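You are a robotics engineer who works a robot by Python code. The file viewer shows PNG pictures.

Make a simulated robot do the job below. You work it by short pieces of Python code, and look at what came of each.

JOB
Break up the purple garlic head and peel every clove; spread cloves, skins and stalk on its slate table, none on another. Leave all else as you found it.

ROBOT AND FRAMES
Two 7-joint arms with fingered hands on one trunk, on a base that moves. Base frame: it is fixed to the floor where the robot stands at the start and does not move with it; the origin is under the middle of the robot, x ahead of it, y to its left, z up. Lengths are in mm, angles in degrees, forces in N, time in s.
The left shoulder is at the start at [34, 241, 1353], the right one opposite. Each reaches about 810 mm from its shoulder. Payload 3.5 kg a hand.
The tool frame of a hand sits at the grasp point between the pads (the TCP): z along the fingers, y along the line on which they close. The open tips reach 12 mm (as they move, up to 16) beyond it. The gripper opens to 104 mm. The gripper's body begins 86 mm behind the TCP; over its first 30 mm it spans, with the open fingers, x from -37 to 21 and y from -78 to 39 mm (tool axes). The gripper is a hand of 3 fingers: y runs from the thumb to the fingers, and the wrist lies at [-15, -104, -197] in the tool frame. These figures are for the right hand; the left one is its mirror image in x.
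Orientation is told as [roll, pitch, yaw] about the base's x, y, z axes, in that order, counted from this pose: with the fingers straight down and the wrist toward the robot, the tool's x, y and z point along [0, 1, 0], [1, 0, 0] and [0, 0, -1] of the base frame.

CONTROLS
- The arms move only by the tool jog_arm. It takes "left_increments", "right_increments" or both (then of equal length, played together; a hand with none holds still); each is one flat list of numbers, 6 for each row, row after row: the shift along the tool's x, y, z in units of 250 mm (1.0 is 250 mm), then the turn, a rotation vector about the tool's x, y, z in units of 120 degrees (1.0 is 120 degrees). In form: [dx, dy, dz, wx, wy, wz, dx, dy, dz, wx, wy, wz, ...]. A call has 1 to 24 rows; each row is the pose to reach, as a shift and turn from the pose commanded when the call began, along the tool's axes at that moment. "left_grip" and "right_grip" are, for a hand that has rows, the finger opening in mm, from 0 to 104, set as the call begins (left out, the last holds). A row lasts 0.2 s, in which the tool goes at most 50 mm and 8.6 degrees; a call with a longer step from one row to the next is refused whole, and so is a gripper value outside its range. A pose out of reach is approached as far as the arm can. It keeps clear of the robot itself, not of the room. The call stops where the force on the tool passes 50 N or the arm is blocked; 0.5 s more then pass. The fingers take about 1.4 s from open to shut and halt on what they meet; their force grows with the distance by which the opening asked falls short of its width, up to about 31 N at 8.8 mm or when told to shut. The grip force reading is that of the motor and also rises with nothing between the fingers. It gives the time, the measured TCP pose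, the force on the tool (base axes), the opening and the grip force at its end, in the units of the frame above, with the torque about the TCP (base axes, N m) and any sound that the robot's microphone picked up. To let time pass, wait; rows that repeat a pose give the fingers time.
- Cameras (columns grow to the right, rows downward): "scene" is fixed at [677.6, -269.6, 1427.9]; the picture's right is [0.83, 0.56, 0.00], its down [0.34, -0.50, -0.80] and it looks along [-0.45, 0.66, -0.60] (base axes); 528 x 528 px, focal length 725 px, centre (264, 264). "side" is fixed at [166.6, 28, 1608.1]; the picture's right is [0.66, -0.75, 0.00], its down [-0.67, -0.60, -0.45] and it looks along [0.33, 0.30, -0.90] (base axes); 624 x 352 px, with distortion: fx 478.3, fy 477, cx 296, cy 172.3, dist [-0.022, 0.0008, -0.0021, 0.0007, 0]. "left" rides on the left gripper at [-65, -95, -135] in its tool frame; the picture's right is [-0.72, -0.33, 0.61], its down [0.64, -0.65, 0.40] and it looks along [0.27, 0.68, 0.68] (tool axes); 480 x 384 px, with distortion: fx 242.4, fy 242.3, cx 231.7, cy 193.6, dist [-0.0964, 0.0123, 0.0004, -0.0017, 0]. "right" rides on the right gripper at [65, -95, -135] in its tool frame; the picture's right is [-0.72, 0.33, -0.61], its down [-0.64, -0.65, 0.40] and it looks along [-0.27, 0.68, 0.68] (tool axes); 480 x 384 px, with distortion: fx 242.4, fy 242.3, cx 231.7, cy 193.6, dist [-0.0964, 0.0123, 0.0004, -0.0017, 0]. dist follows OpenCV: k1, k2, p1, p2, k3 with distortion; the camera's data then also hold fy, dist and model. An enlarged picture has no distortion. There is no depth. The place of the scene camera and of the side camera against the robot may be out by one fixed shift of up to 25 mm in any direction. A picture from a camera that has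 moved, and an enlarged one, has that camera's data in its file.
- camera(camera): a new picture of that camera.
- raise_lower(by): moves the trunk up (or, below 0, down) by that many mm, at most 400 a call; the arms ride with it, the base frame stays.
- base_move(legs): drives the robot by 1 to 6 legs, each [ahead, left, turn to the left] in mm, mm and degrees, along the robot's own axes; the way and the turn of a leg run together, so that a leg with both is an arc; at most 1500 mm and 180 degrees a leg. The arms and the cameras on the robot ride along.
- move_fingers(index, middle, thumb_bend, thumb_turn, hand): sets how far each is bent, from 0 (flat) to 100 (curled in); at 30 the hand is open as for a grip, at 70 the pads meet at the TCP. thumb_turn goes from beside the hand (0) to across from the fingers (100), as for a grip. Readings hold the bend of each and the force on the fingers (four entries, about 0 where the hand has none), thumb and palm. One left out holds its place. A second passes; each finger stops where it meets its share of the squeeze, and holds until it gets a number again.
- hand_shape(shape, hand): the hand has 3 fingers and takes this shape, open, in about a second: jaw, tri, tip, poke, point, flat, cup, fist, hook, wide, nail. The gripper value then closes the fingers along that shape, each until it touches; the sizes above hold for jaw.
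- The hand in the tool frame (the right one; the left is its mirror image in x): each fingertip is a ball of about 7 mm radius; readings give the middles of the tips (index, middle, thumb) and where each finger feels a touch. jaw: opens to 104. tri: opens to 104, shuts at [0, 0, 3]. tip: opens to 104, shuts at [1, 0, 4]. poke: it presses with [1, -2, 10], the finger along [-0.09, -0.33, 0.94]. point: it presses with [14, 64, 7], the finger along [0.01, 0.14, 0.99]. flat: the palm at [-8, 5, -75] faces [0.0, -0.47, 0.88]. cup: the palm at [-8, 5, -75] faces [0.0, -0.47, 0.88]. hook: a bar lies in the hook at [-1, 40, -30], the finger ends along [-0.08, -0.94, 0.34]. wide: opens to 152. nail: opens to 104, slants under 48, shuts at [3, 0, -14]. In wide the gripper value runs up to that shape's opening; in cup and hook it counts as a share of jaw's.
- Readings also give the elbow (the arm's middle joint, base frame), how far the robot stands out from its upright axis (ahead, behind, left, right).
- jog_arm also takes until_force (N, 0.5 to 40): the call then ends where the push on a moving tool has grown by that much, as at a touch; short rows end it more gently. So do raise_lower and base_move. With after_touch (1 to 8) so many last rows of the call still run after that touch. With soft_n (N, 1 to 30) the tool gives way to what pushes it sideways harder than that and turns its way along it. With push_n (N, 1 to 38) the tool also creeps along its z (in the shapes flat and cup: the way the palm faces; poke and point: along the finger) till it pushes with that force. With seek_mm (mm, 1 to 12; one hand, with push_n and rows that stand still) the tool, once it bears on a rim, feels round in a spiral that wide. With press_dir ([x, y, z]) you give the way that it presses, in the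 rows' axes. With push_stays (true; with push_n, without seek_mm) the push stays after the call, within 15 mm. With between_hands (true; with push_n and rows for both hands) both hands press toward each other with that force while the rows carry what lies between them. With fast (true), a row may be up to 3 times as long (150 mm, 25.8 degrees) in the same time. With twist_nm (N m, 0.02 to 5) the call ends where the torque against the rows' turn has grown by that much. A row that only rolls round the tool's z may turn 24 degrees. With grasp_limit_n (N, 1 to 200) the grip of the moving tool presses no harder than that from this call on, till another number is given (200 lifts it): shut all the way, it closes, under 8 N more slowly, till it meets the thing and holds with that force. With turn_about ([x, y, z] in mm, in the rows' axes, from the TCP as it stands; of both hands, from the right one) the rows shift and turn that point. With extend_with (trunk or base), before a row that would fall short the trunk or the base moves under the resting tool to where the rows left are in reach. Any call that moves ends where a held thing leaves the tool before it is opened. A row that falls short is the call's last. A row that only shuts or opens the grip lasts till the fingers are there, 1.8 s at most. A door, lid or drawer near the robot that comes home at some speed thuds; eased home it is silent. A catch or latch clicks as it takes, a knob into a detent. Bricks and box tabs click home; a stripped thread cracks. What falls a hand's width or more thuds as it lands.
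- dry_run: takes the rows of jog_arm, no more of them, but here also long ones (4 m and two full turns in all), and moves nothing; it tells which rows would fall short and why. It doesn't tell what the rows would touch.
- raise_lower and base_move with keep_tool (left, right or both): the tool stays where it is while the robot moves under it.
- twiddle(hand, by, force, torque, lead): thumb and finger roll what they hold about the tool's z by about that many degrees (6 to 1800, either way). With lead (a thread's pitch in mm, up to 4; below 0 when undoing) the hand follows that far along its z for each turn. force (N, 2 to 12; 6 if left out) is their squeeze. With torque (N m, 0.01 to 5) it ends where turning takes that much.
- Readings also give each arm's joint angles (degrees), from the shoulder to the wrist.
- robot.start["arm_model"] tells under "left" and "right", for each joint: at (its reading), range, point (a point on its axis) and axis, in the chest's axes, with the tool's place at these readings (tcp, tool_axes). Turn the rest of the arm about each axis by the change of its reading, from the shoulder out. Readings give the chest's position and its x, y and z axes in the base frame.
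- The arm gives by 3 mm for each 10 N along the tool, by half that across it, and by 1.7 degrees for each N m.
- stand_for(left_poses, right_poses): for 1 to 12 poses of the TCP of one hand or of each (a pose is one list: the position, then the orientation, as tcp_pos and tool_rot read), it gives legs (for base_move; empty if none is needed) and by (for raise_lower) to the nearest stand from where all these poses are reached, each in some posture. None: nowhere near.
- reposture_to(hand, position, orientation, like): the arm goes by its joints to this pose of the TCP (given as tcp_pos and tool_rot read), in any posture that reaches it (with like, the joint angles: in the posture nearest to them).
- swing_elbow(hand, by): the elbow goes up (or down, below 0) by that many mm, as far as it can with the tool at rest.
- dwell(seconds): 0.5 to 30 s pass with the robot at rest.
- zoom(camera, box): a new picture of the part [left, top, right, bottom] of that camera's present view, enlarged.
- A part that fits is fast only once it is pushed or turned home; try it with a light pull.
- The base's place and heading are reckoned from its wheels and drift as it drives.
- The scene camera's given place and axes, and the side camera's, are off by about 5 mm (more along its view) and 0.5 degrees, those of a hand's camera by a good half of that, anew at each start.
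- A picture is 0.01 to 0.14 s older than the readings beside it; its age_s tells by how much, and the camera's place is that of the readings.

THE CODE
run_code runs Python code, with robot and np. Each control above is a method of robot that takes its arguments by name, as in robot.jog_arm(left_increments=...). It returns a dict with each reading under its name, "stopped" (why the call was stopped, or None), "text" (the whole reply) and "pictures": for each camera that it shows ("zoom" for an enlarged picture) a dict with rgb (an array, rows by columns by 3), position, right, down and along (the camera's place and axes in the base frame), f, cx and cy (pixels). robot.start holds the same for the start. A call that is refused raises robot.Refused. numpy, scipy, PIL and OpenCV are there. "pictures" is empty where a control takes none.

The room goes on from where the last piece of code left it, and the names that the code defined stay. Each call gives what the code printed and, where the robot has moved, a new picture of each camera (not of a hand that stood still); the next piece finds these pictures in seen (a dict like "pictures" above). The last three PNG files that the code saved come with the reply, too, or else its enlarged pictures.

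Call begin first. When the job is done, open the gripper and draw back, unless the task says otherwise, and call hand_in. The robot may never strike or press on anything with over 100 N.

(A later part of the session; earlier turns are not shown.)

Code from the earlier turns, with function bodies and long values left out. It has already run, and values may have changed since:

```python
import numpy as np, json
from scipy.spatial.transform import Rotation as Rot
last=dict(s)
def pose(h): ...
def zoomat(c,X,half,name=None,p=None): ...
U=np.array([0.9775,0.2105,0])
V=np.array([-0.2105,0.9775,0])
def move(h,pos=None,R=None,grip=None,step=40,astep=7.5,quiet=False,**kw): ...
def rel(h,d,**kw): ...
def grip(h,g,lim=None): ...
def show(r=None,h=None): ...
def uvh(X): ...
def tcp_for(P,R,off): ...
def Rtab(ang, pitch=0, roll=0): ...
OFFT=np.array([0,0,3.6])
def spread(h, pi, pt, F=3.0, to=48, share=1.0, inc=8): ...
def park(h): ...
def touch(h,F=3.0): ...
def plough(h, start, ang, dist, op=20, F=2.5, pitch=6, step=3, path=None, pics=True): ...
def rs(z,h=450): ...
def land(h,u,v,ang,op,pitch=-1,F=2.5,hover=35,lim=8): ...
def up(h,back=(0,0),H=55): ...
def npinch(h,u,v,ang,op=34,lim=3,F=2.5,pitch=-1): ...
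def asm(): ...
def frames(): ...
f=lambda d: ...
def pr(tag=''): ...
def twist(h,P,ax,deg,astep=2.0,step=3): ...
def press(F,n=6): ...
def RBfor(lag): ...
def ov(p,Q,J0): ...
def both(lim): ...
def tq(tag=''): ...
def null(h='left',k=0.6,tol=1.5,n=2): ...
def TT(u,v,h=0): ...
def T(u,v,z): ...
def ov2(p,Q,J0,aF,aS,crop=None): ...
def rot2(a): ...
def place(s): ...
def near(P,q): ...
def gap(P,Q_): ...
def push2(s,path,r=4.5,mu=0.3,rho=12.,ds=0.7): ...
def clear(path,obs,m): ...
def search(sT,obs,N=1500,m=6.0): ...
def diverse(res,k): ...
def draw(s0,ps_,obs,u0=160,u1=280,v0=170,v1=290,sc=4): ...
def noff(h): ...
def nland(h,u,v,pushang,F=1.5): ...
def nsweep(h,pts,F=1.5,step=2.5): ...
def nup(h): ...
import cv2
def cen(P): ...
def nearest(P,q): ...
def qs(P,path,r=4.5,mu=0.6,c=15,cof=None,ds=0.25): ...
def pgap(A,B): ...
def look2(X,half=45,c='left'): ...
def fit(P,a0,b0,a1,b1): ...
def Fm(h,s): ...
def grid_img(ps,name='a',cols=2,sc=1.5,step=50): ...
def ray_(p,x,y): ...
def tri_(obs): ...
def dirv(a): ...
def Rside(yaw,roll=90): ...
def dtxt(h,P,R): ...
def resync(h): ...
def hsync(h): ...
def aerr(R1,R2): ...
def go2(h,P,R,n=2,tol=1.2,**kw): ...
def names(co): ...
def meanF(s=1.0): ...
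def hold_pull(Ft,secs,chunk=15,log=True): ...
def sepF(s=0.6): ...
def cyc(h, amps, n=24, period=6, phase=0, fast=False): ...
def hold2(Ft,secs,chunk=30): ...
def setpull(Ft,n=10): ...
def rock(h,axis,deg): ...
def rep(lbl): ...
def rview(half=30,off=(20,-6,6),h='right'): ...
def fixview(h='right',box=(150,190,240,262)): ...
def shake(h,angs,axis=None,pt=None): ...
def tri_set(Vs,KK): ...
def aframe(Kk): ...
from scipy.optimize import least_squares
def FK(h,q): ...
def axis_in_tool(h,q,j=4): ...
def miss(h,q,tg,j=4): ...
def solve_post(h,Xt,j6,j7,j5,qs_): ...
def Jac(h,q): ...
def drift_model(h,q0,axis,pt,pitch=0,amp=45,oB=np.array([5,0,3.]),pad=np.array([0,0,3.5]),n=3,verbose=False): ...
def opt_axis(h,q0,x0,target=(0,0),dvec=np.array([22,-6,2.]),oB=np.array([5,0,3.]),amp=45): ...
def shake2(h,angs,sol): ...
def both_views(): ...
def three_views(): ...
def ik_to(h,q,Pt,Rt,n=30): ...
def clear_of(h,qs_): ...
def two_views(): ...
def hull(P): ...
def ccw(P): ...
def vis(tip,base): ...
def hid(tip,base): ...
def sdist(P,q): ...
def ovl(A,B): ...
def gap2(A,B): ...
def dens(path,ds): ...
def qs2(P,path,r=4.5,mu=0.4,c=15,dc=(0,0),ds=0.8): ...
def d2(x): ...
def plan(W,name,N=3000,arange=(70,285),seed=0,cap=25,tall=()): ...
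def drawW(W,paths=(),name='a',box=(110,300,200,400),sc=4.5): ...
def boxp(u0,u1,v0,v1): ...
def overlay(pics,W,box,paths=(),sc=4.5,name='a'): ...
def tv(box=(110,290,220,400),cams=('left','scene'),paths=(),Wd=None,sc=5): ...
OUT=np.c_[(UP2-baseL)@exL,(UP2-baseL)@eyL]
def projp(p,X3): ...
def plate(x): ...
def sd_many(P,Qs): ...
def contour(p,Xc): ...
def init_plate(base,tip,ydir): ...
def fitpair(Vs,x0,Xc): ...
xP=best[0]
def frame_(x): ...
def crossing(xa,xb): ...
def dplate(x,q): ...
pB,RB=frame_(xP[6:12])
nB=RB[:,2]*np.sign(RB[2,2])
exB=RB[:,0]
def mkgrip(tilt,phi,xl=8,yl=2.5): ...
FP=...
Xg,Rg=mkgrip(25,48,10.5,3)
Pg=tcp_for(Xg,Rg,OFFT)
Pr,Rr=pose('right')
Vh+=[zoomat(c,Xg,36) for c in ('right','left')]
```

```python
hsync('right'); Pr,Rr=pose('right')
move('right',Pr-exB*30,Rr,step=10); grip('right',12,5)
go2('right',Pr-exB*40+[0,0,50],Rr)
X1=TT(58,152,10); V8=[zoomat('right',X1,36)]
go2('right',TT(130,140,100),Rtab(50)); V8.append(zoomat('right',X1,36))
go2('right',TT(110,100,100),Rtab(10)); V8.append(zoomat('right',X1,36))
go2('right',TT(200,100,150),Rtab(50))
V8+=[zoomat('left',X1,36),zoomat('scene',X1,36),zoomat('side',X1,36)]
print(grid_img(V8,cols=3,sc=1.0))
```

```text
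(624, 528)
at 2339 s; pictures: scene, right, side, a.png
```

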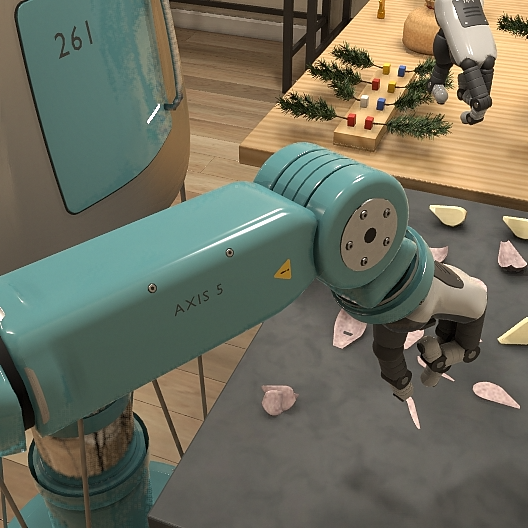

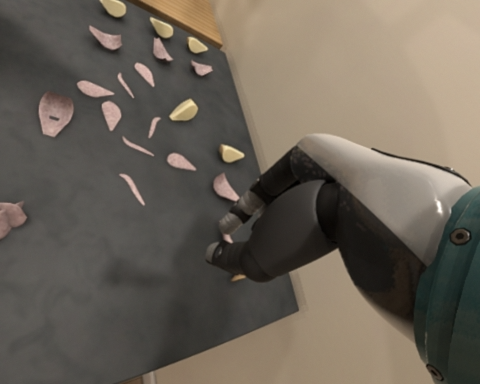

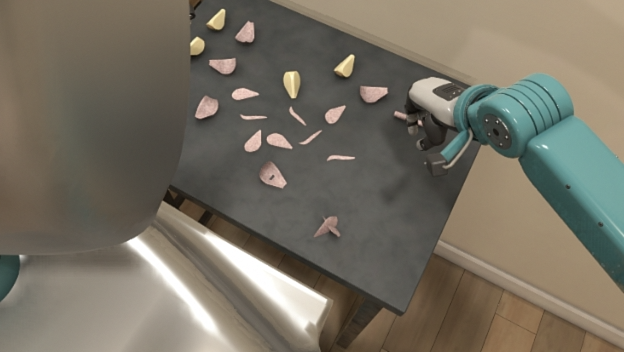

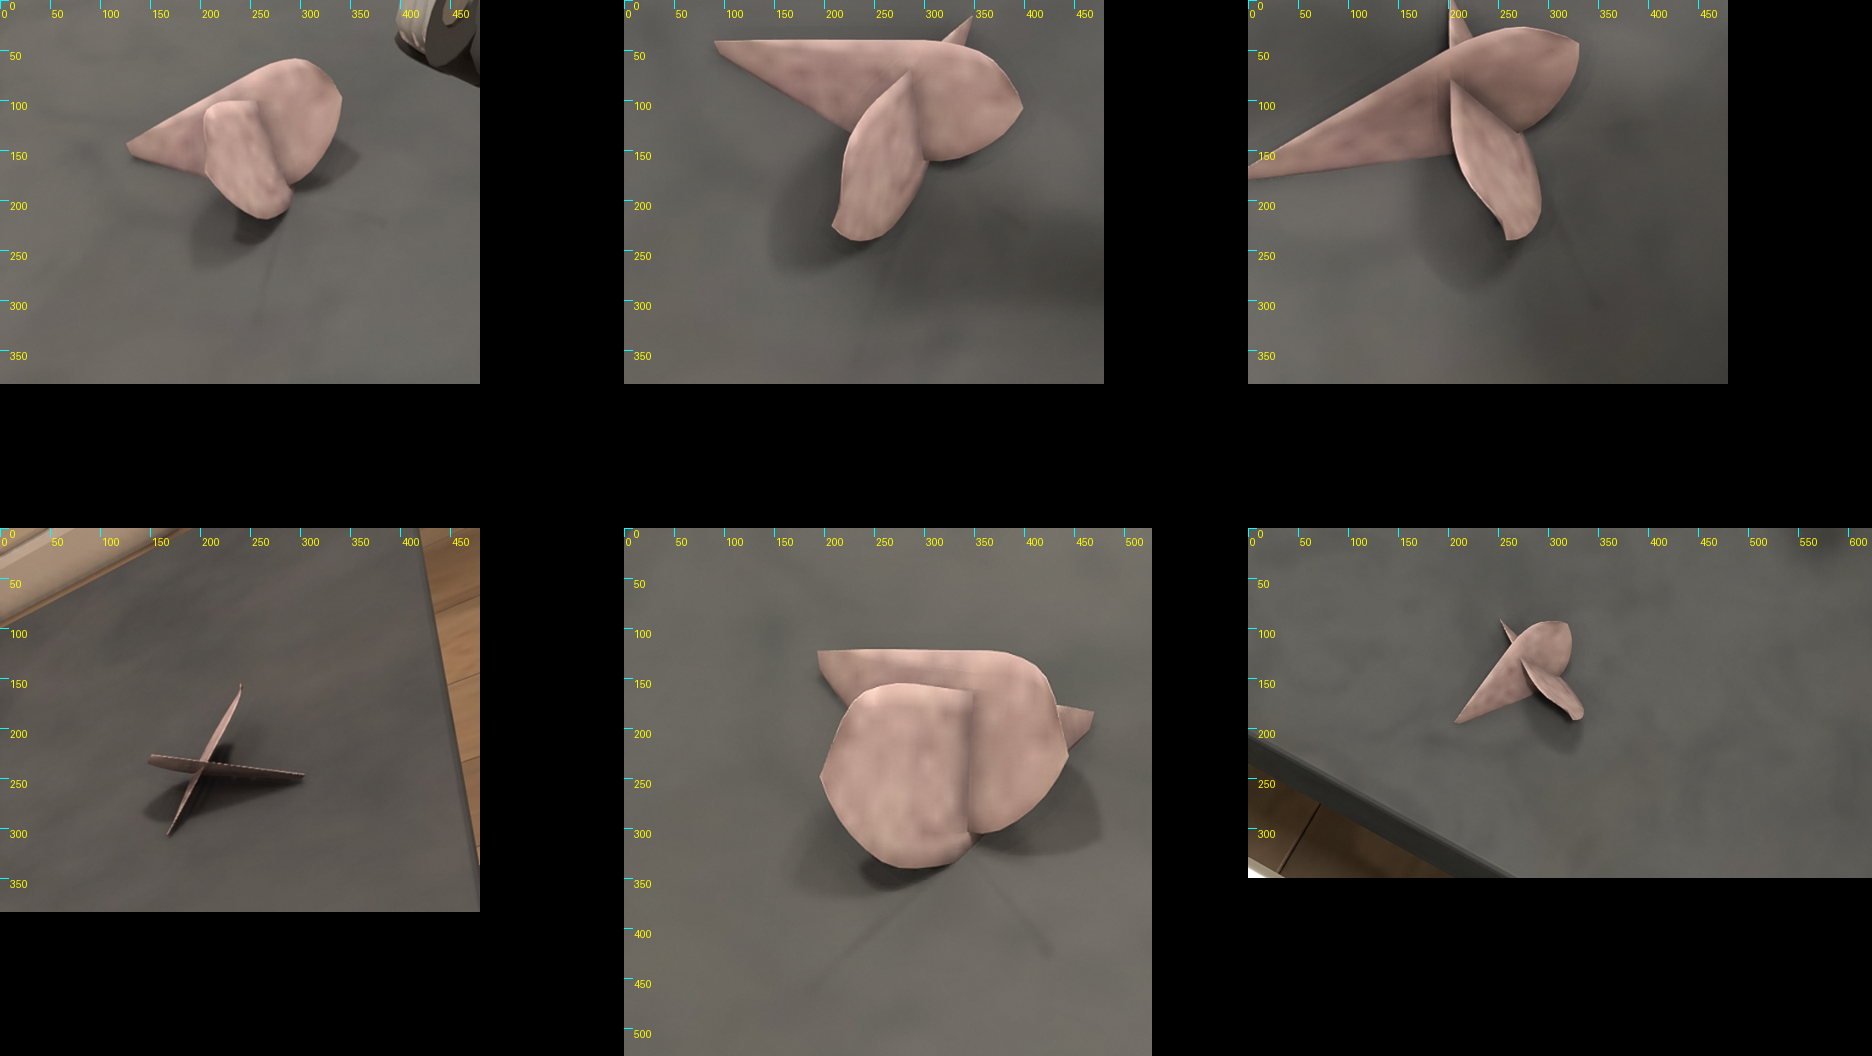

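```python
K8=tri_set(V8,{'Btip':[(0,128,149),(1,92,46),(3,303,247),(5,208,193)],'Bbase':[(0,342,100),(1,398,108),(2,331,47),(4,443,230),(5,321,98)],
'Atip':[(1,348,17),(3,167,305),(4,468,190),(5,253,93)],'Abase':[(0,205,175),(1,208,227),(2,257,232),(4,196,250)]})
x0=np.r_[init_plate(K8['Abase'],K8['Atip'],np.array([0,0,-1.])-V*0.7),init_plate(K8['Bbase'],K8['Btip'],np.array([0,0,-1.])-V*0.7)]
xP,e=fitpair([V8[i] for i in (0,1,2,4,5)],x0,TT(62,160,10)); print(e)
def showpair(xP):
    TU=np.array([U,V,[0,0,1]])
    for nm,xx in (('A',xP[:6]),('B',xP[6:12])):
        Rp_=Rot.from_rotvec(xx[3:]).as_matrix()
        print(nm,'base',uvh(xx[:3]).round(1),'ex',(TU@Rp_[:,0]).round(2),'ey',(TU@Rp_[:,1]).round(2),'n',(TU@Rp_[:,2]).round(2))
        print(np.array([uvh(p) for p in plate(xx)]).round().astype(int).tolist())
    print(crossing(xP[:6],xP[6:12]))
showpair(xP)
```

```text
Btip [ 36.5 179.8   2.8] [0.6, 0.8, 0.9, 0.3]
Bbase [ 80.2 161.   18.2] [1.0, 0.5, 0.2, 1.1, 0.2]
Atip [ 76.8 183.7   1.4] [0.6, 0.8, 0.7, 0.4]
Abase [ 50.8 144.3  19.1] [1.0, 0.5, 0.9, 1.0]
1.3057331114994448
A base [ 50.5 144.8  22.2] ex [ 0.51  0.77 -0.39] ey [ 0.29 -0.58 -0.76] n [-0.81  0.27 -0.52]
[[76, 184, 3], [66, 174, 13], [56, 163, 23], [54, 160, 25], [52, 156, 26], [51, 151, 25], [50, 146, 23], [51, 144, 21], [53, 142, 17], [56, 142, 13], [59, 143, 9], [62, 146, 5], [64, 149, 3], [67, 153, 1], [68, 157, 0], [76, 183, 2]]
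B base [ 80.  162.4  20.4] ex [-0.87  0.34 -0.35] ey [ 0.09 -0.59 -0.8 ] n [-0.48 -0.73  0.48]
[[36, 180, 4], [50, 177, 13], [65, 174, 22], [68, 172, 24], [72, 170, 25], [76, 167, 24], [80, 163, 21], [80, 162, 19], [79, 159, 15], [77, 158, 11], [74, 157, 7], [70, 158, 3], [66, 159, 1], [61, 161, -1], [58, 163, -1], [37, 179, 2]]
([[[28.6, -6.5], [26.9, 14.9]], [[20.1, -8.5], [15.5, 16.2]]], np.float64(19.3), array([-0.38,  0.57,  0.73]))
at 2339 s; pictures: none, as the robot has not moved
```

```python
def over_fit(Vs,xP,name='a',cols=3,sc=1.0,marks=()):
    out=[]
    for p in Vs:
        im=np.ascontiguousarray(p['rgb'].copy())
        for xx,col in ((xP[:6],(0,255,0)),(xP[6:12],(0,160,255))):
            cv2.polylines(im,[np.round(projp(p,plate(xx))).astype(np.int32)],True,col,1)
        for m in marks: cv2.circle(im,tuple(np.round(projp(p,np.array(m)[None])[0]).astype(int).tolist()),3,(255,255,0),-1)
        q=dict(p); q['rgb']=im; out.append(q)
    grid_img(out,name=name,cols=cols,sc=sc)
for idx in ((0,1,4,5),(1,2,4,5),(0,1,2,5),(0,1,2,4)):
    x_,e=fitpair([V8[i] for i in idx],xP[:12],TT(62,160,10)); print(idx,round(e,2),uvh(x_[:3]).round(1),crossing(x_[:6],x_[6:12])[:2])
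    if idx==(0,1,4,5) or e<eb: xb,eb=x_,e
xP=xb; showpair(xP); over_fit(V8,xP)
```

```text
(0, 1, 4, 5) 0.98 [ 50.6 145.1  22. ] ([[[28.7, -6.4], [26.7, 15.0]], [[20.0, -8.5], [15.5, 16.2]]], np.float64(19.3))
(1, 2, 4, 5) 1.45 [ 50.7 144.5  21.7] ([[[28.3, -6.5], [26.6, 15.0]], [[20.2, -8.5], [15.6, 16.2]]], np.float64(19.1))
(0, 1, 2, 5) 1.44 [ 50.3 144.7  23.1] ([[[28.7, -6.4], [27.0, 14.8]], [[20.0, -8.5], [15.5, 16.2]]], np.float64(19.5))
(0, 1, 2, 4) 1.15 [ 50.6 144.8  21.8] ([[[28.7, -6.4], [26.7, 15.0]], [[20.0, -8.5], [15.4, 16.1]]], np.float64(19.3))
A base [ 50.6 145.1  22. ] ex [ 0.51  0.77 -0.39] ey [ 0.29 -0.58 -0.77] n [-0.81  0.28 -0.51]
[[76, 184, 3], [66, 174, 13], [56, 163, 23], [54, 160, 24], [52, 157, 26], [51, 152, 25], [50, 146, 23], [51, 144, 21], [53, 143, 17], [56, 143, 13], [59, 144, 8], [62, 146, 5], [64, 149, 2], [67, 153, 0], [68, 157, 0], [76, 183, 2]]
B base [ 80.  162.7  20.1] ex [-0.87  0.34 -0.35] ey [ 0.09 -0.59 -0.8 ] n [-0.48 -0.73  0.49]
[[36, 181, 3], [51, 177, 13], [65, 174, 22], [68, 173, 23], [72, 171, 24], [76, 168, 23], [80, 163, 21], [80, 162, 19], [79, 160, 14], [77, 158, 11], [74, 158, 6], [70, 158, 3], [66, 159, 1], [61, 161, -1], [58, 163, -1], [37, 179, 2]]
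([[[28.7, -6.4], [26.7, 15.0]], [[20.0, -8.5], [15.5, 16.2]]], np.float64(19.3), array([-0.37,  0.58,  0.73]))
at 2339 s; pictures: a.png
```

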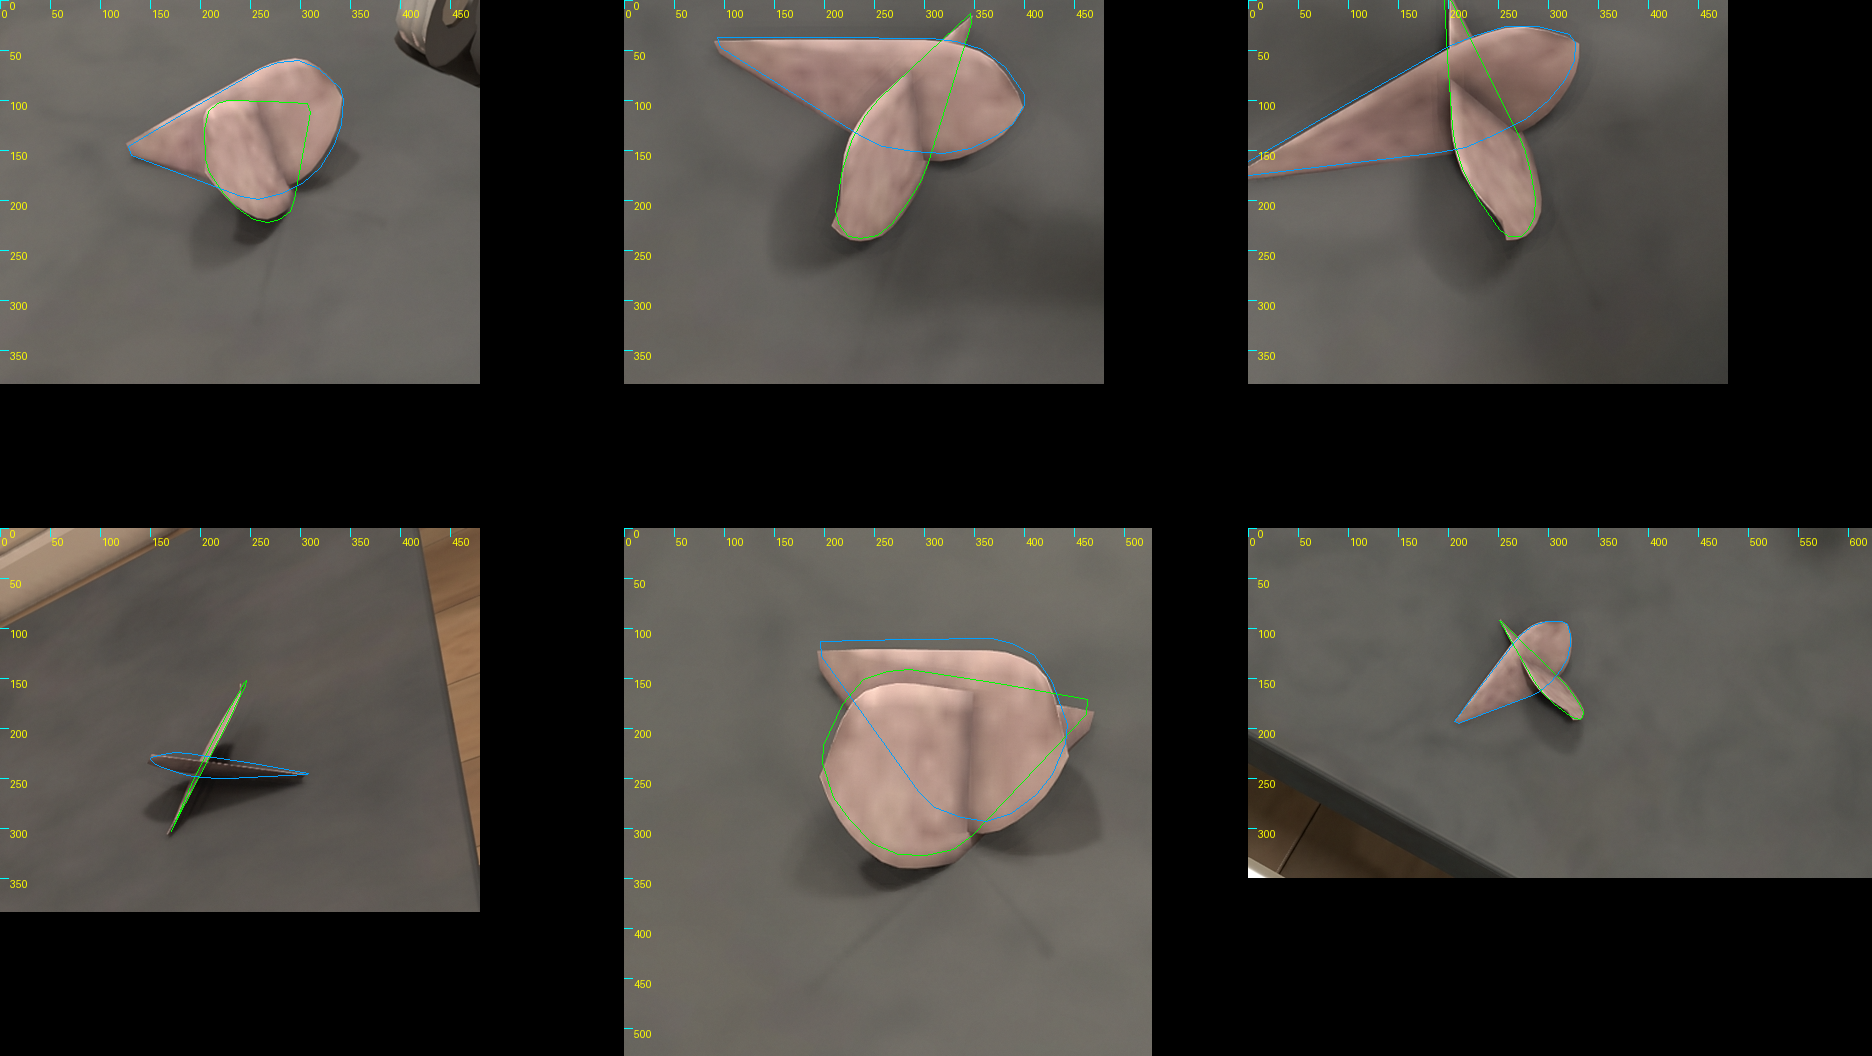

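```python
pA,RA=frame_(xP[:6]); nA_=RA[:,2]*np.sign(RA[2,2]); exA=RA[:,0]
def mkgripA(tilt,phi,xl,yl):
    hz=nA_*[1,1,0]; hz/=np.linalg.norm(hz); y=hz*np.cos(np.radians(tilt))+np.array([0,0,1.])*np.sin(np.radians(tilt))
    z0=np.array([0,0,-1.])+y*y[2]; z0/=np.linalg.norm(z0); x0=np.cross(y,z0); z=z0*np.cos(np.radians(phi))+x0*np.sin(np.radians(phi))
    return pA+RA@[xl,yl,0],np.c_[np.cross(y,z),y,z]
FP['tt']=(0,-15.5,3);FP['it']=(1,15.5,4)
Xg,Rg=mkgripA(22,50,11.5,2); Pg=tcp_for(Xg,Rg,OFFT)
print(uvh(Xg).round(1),'exA',(Rg.T@exA).round(2),'c',(Rg.T@crossing(xP[:6],xP[6:12])[2]).round(2),{k:(round(uvh(Pg+Rg@np.array(v))[2]),round(dplate(xP[:6],Pg+Rg@np.array(v))),round(dplate(xP[6:12],Pg+Rg@np.array(v)))) for k,v in FP.items()})
tx=dtxt('right',Pg,Rg); print(tx)
if 'every' in tx:
    grip('right',17,5); hsync('right')
    print(go2('right',Pg-exA*30+[0,0,90],Rg))
    print(go2('right',Pg-exA*23,Rg))
    show(h='right'); print(last['right_joint angles'])
    Vh=[zoomat(c,Xg-exA*5,36) for c in ('right','left','scene','side')]
    Pr,Rr=pose('right'); over_fit(Vh,xP,cols=2,sc=1.15,marks=[Pr+Rr@np.array(t_) for t_ in last['right_fingertips'][::2]])
```

```text
[ 57.  152.8  16. ] exA [0.23 0.07 0.97] c [ 0.98 -0.13 -0.13] {'tt': (11, 15, 17), 'it': (22, 15, 15), 'tIP': (18, 27, 36), 'iDIP': (33, 25, 29), 'iPIP': (49, 43, 50), 'mPIP': (30, 36, 48), 'mDIP': (33, 33, 59), 'then': (39, 70, 81), 'body': (16, 118, 128)}
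every row is in reach
(np.float64(1.0), np.float64(0.2))
(np.float64(2.3), np.float64(0.3))
right uvz [ 45.3 132.8  28.7] rot [50.1, -22.3, -6.6] F [0.2, -0.1, 0.4] open 16.3 gf 0.1 ff [0.0, 0.0, 0.0, 0.0, 0.0, 0.0] tips [[-0.3, 14.5, 3.6], [-8.9, -4.3, -47.2], [-0.2, -15.9, 3.3]]
[-35.5, 6.2, -12.7, 108.9, -50.4, 7.9, 92.5]
at 2345 s; pictures: scene, right, side, a.png
```

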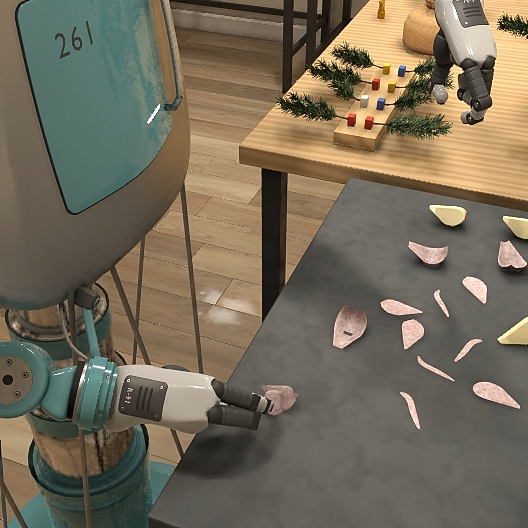

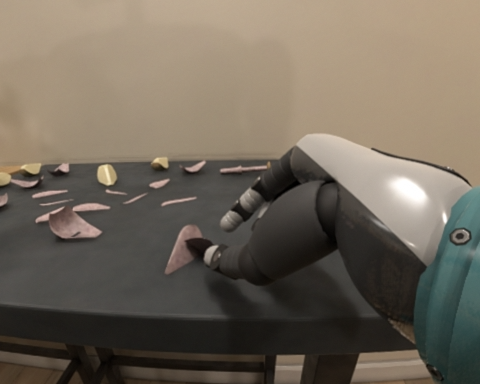

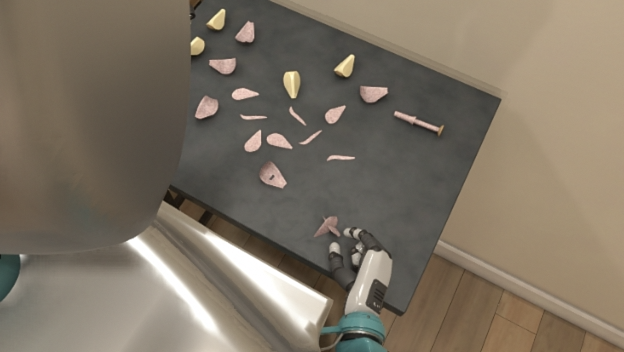

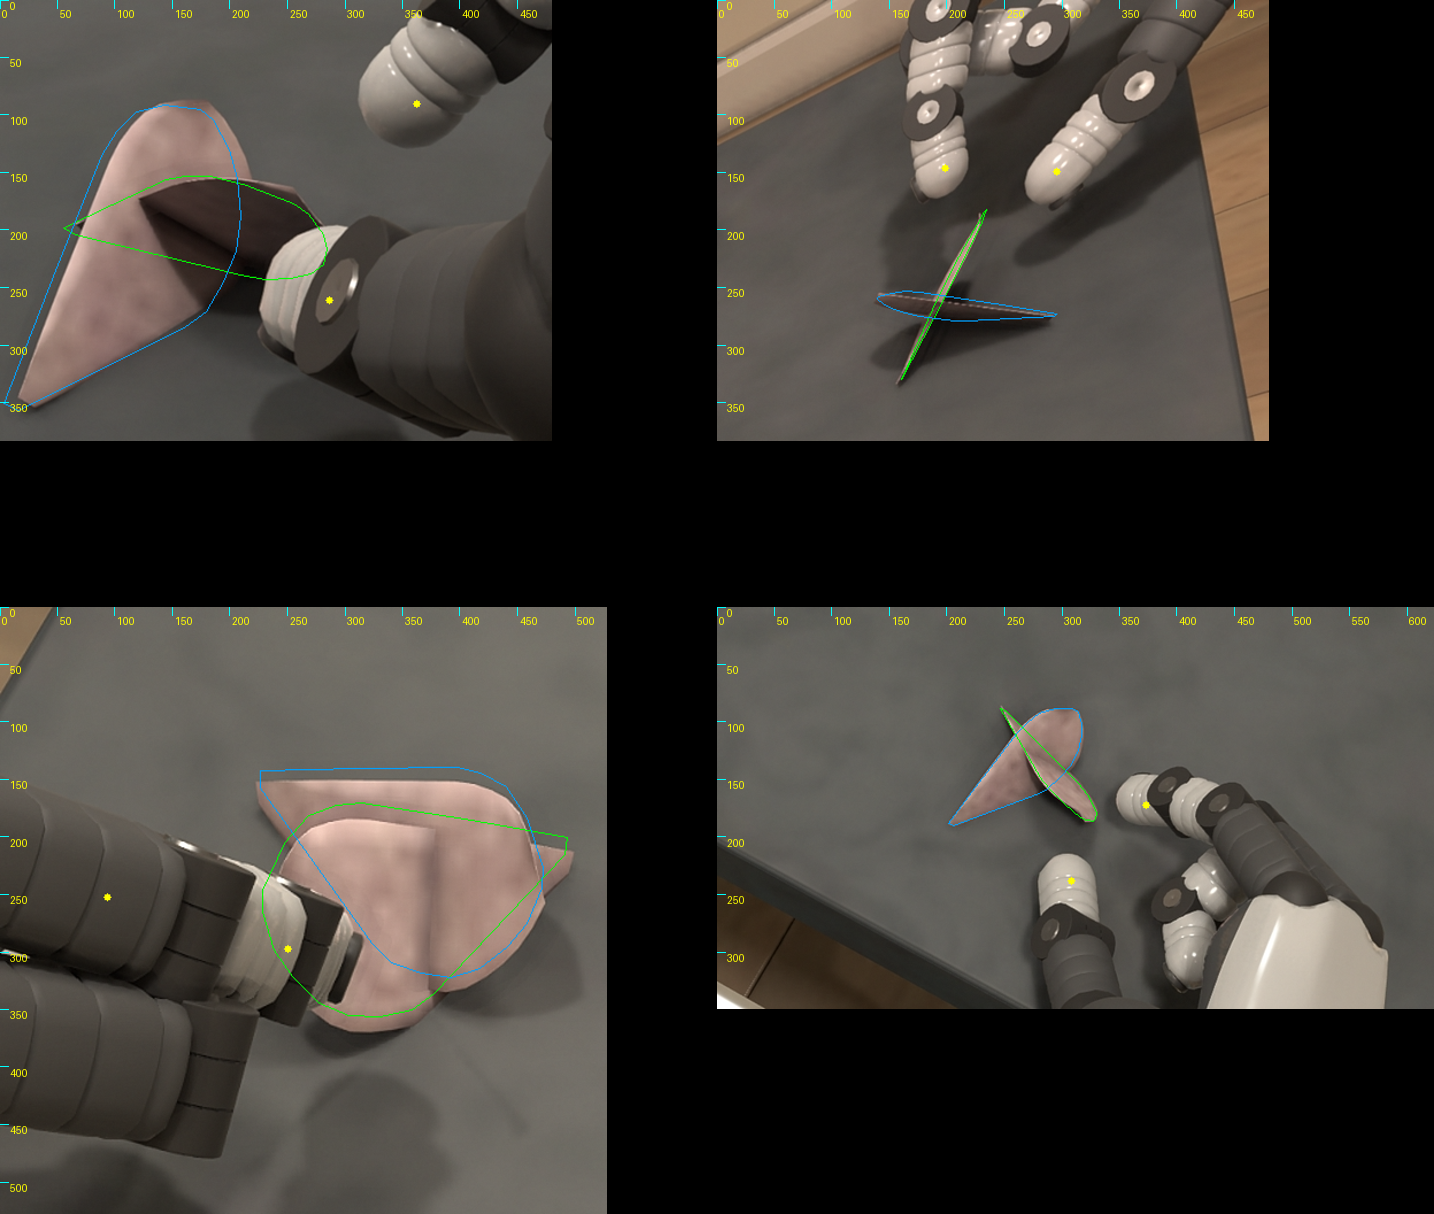

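```python
hsync('right'); Pr,Rr=pose('right'); Ps=Pr-Rr[:,1]*2.3
move('right',Ps,Rr); ims=[]
for dd in (9,16):
    move('right',Ps+exA*dd,Rr,step=3,until_force=2.5); ims.append(zoomat('left',Xg,30))
show(h='right')
ims.append(zoomat('side',Xg,30)); ims.append(zoomat('right',Xg,36))
grid_img(ims,sc=1.15)
```

```text
right uvz [ 51.1 143.6  22.5] rot [50.2, -22.2, -6.7] F [-0.7, -0.2, -0.5] open 16.3 gf 0.1 ff [0.1, 0.0, 0.1, 0.1, 0.0, 0.1] tips [[-0.3, 14.5, 3.6], [-8.9, -4.3, -47.2], [-0.2, -15.9, 3.3]]
at 2348 s; pictures: scene, right, side, a.png
```

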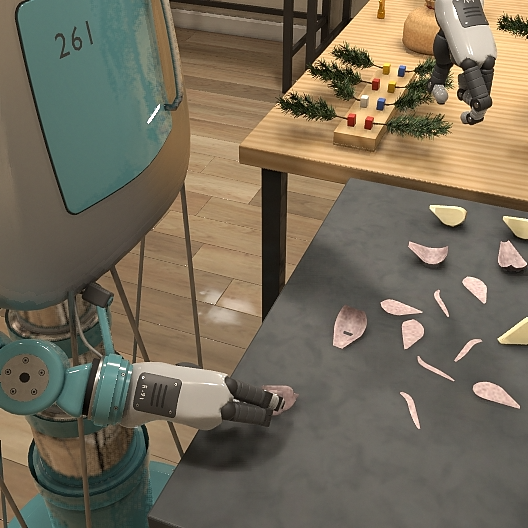

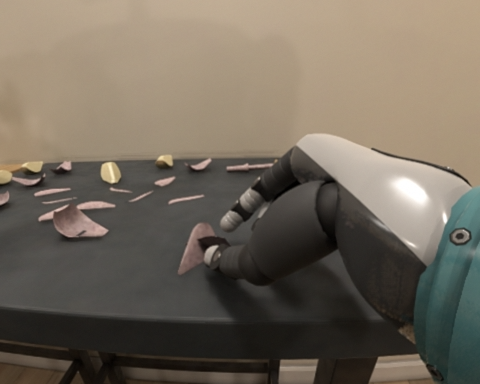

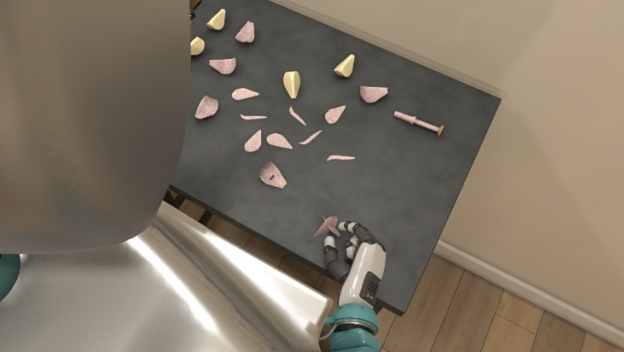

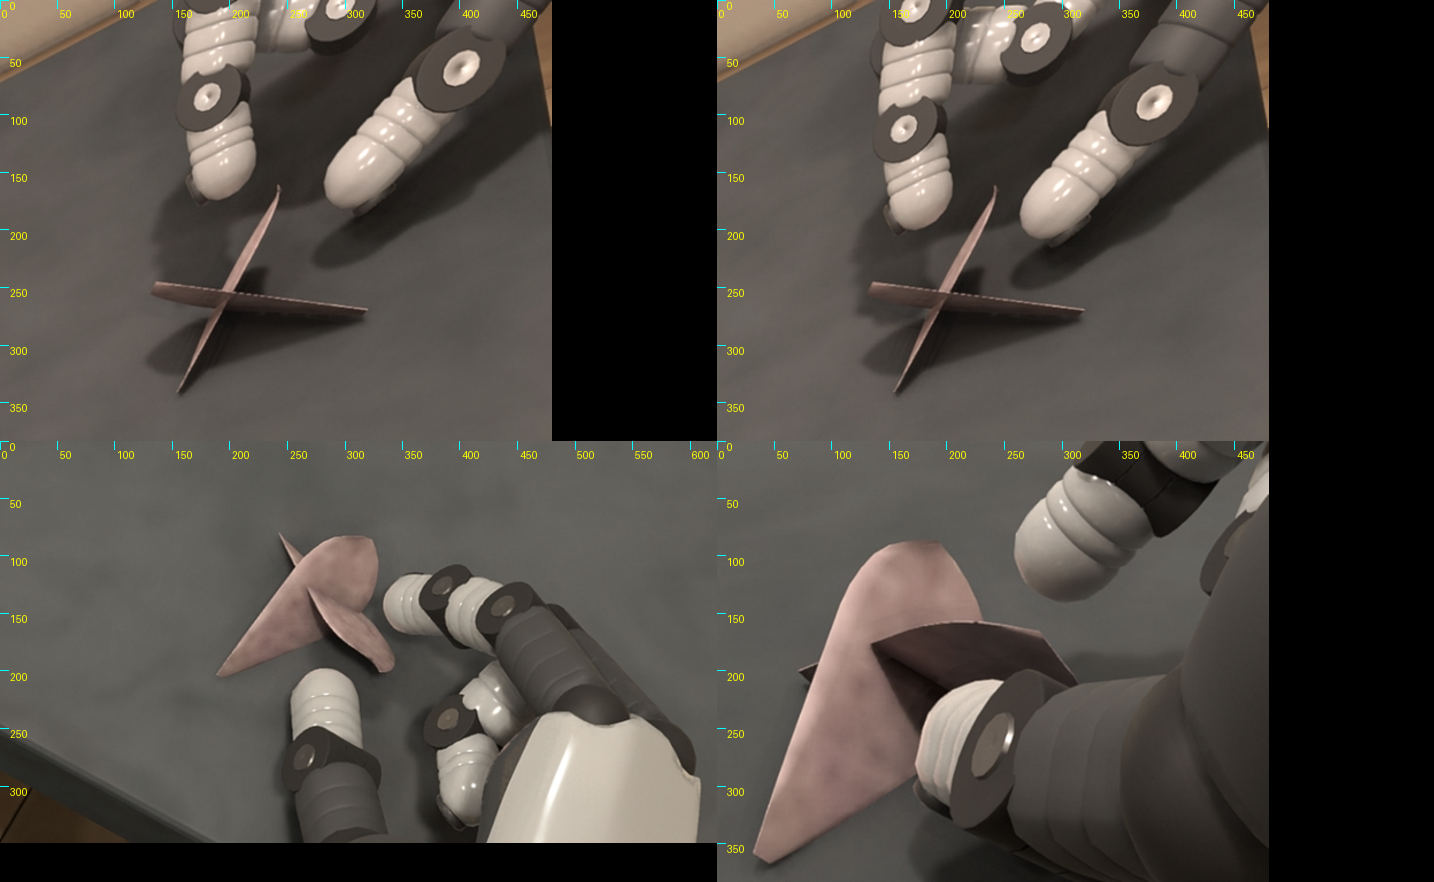

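```python
move('right',Ps+exA*24+[0,0,-1],Rr,step=3,until_force=2.5); ims=[zoomat('left',Xg,30)]
grip('right',0,5); show(h='right'); ims.append(zoomat('left',Xg,30))
if min(last['right_finger forces'][::4])>2:
    hsync('right'); rel('right',[0,0,6]); rel('right',[0,0,30]); show(h='right')
Pr,Rr=pose('right'); ims+=[zoomat(c,Pr+Rr@[0,0,12],36) for c in ('side','right')]
grid_img(ims,sc=1.15)
```

```text
right uvz [ 56.  150.8  18.3] rot [50.2, -22.2, -6.7] F [0.0, -0.3, 1.0] open 0.0 gf 5.0 ff [4.5, 0.0, 0.0, 0.0, 4.3, 0.0] tips [[2.5, 2.9, 4.4], [-9.4, -4.2, -48.9], [-0.3, -8.7, 3.5]]
right uvz [ 55.  153.9  56.7] rot [50.1, -22.3, -6.7] F [0.6, 0.2, -0.5] open 0.0 gf 5.2 ff [4.3, 0.1, 0.0, 0.0, 4.4, 0.1] tips [[2.8, 3.5, 3.8], [-9.2, -2.9, -58.1], [-0.3, -7.1, 2.7]]
at 2351 s; pictures: scene, right, side, a.png
```

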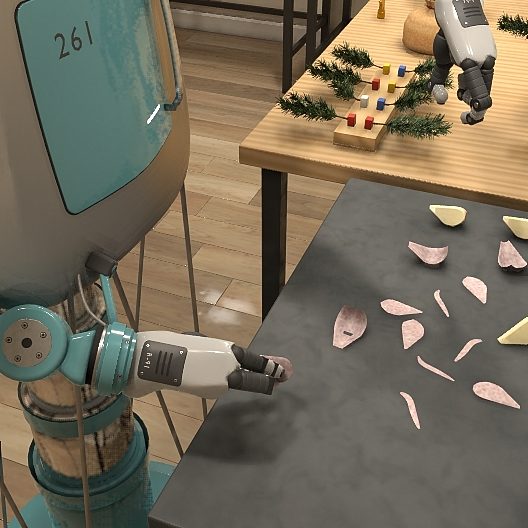

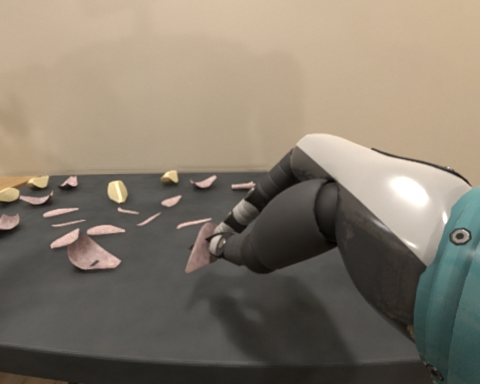

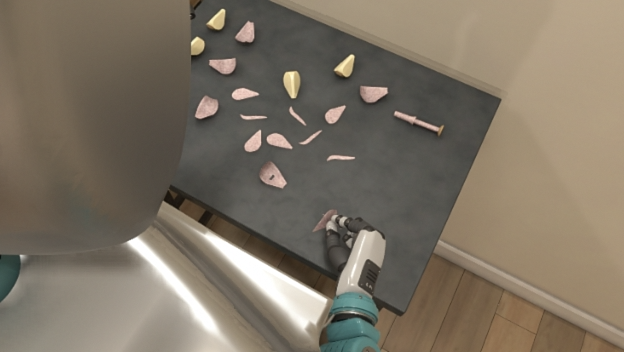

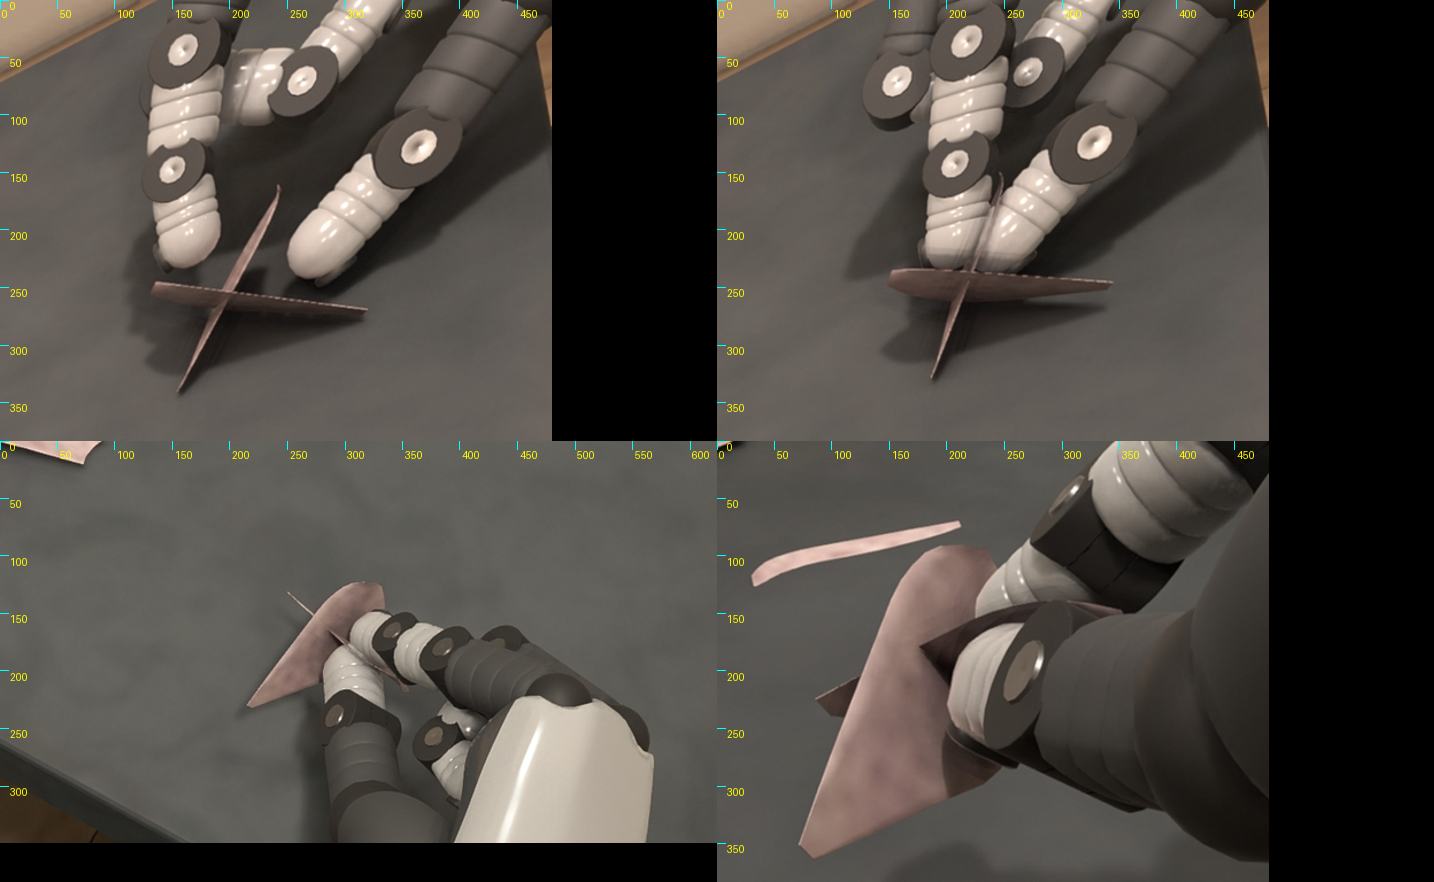

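```python
Pr,Rr=pose('right')
def to_tool(x,P,R): return np.r_[R.T@(x[:3]-P),Rot.from_matrix(R.T@Rot.from_rotvec(x[3:6]).as_matrix()).as_rotvec()]
def to_world(x,P,R): return np.r_[P+R@x[:3],Rot.from_matrix(R@Rot.from_rotvec(x[3:6]).as_matrix()).as_rotvec()]
Pq=Ps+exA*27; XT=np.r_[to_tool(xP[:6],Pq,Rg),to_tool(xP[6:12],Pq,Rg)]
hsync('right'); go2('right',TT(120,140,90),Rside(-10,60)); print(go2('right',TT(165,125,95),Rside(0,65)),last['right_joint angles'])
hsync('left'); go2('left',TT(170,400,130),Rtab(-70,-10))
CAPS=[[(0,-5,3),(0,-20,-18),(3,-40,-50),(5,-48,-80)],[(1,5,4),(1,15,-11),(1,27,-30),(1,32,-75)],[(-9,-3,-57),(-14,5,-38),(-17,27,-24),(-17,32,-75)]]
def occl(p,c,P,R):
    m=np.zeros(p['rgb'].shape[:2],np.uint8)
    for ch in CAPS:
        for a_,b_ in zip(ch[:-1],ch[1:]):
            for t_ in np.linspace(0,1,7):
                X3=P+R@(np.array(a_)*(1-t_)+np.array(b_)*t_); z_=(X3-np.array(p['position']))@np.array(p['along'])
                if z_>20: q=projp(p,X3[None])[0]; cv2.circle(m,(int(q[0]),int(q[1])),int((9.5+max(0,-(R.T@(X3-P))[2]-15)*0.14)*p['f']/z_),1,-1)
    return m
def track(cams=('right','left','scene','side'),half=40,draw=True):
    global XT
    P,R=pose('right'); x0=np.r_[to_world(XT[:6],P,R),to_world(XT[6:],P,R)]; Xc=(plate(x0[:6]).mean(0)+plate(x0[6:]).mean(0))/2
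    Vs=[zoomat(c,Xc,half) for c in cams]; scs=[np.linalg.norm(Xc-np.array(p['position']))/p['f'] for p in Vs]; raw=[]
    for p in Vs:
        im=p['rgb'].astype(float); m=((im[...,0]>1.13*im[...,1])&(im[...,0]-im[...,1]>11)&(im[...,1]<1.2*im[...,2])).astype(np.uint8)
        m=cv2.morphologyEx(cv2.morphologyEx(m,cv2.MORPH_OPEN,np.ones((2,2),np.uint8)),cv2.MORPH_CLOSE,np.ones((5,5),np.uint8))
        cs,_=cv2.findContours(m,cv2.RETR_EXTERNAL,cv2.CHAIN_APPROX_NONE); c=np.concatenate([c[:,0,:] for c in cs if len(c)>40] or [np.zeros((0,2),int)])
        oc=occl(p,c,P,R); c=c[(oc[c[:,1],c[:,0]]==0)&(c[:,0]>1)&(c[:,1]>1)&(c[:,0]<m.shape[1]-2)&(c[:,1]<m.shape[0]-2)]; raw.append(c.astype(float)+0.5)
    x=np.r_[x0,np.zeros(2*len(Vs))]
    for gate,fs in ((9,3),(4,1.2),(2,0.6)):
        cs=[]
        for i,(p,c,s_) in enumerate(zip(Vs,raw,scs)):
            cq=c+x[12+2*i:14+2*i]/s_
            e_=np.minimum(sd_many(projp(p,plate(x[:6])),cq),sd_many(projp(p,plate(x[6:12])),cq))*s_ if len(c) else np.zeros(0)
            c=c[np.abs(e_)<gate]; cs.append(c[::max(1,len(c)//80)])
        def res_(x):
            A3,B3=plate(x[:6]),plate(x[6:12]); out=[]
            for i,(p,c,s_) in enumerate(zip(Vs,cs,scs)):
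                if len(c): cq=c+x[12+2*i:14+2*i]/s_; out.append(np.minimum(sd_many(projp(p,A3),cq),sd_many(projp(p,B3),cq))*s_)
            w_=np.repeat([3.0 if c=='right' else 0.7 for c in cams],2)
            return np.r_[np.concatenate(out),w_*x[12:],(x[:12]-x0)*np.array([.08,.08,.08,2,2,2]*2)]
        s_=least_squares(res_,x,loss='cauchy',f_scale=fs,x_scale=[1,1,1,.03,.03,.03]*2+[1]*(2*len(Vs)),max_nfev=30); x=s_.x
    XT=np.r_[to_tool(x[:6],P,R),to_tool(x[6:12],P,R)]
    pa,Ra=frame_(XT[:6]); pb,Rb=frame_(XT[6:]); cr=crossing(XT[:6],XT[6:]); oA=pa+Ra@[20,3.5,0]; oB=pb+Rb@[20,3.5,0]
    info=dict(pinch=(Ra.T@(OFFT-pa)).round(1),cross=cr[0],eng=cr[1],c=cr[2].round(2),d=(oB-oA).round(1),oA=oA.round(1),exA=Ra[:,0].round(2),nA=Ra[:,2].round(2),rms=round(float(np.sqrt(np.mean(s_.fun**2))),2))
    print({k:(v.tolist() if hasattr(v,'tolist') else v) for k,v in info.items()})
    if draw: over_fit(Vs,x,cols=2,sc=1.1,marks=[P+R@OFFT])
    return info
I_=track()
```

```text
(np.float64(1.0), np.float64(0.5)) [27.2, 51.4, -65.4, 100.6, 9.1, 2.1, 110.6]
{'pinch': [27.4, 3.9, -8.7], 'cross': [[[24.6, -7.4], [25.6, 15.4]], [[16.9, -9.2], [12.5, 15.6]]], 'eng': 13.1, 'c': [0.99, -0.05, -0.16], 'd': [11.2, -5.9, 2.9], 'oA': [-0.9, -8.5, -4.0], 'exA': [0.12, -0.03, 0.99], 'nA': [-0.05, -1.0, -0.02], 'rms': 1.24}
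at 2357 s; pictures: scene, right, left, side, a.png
```

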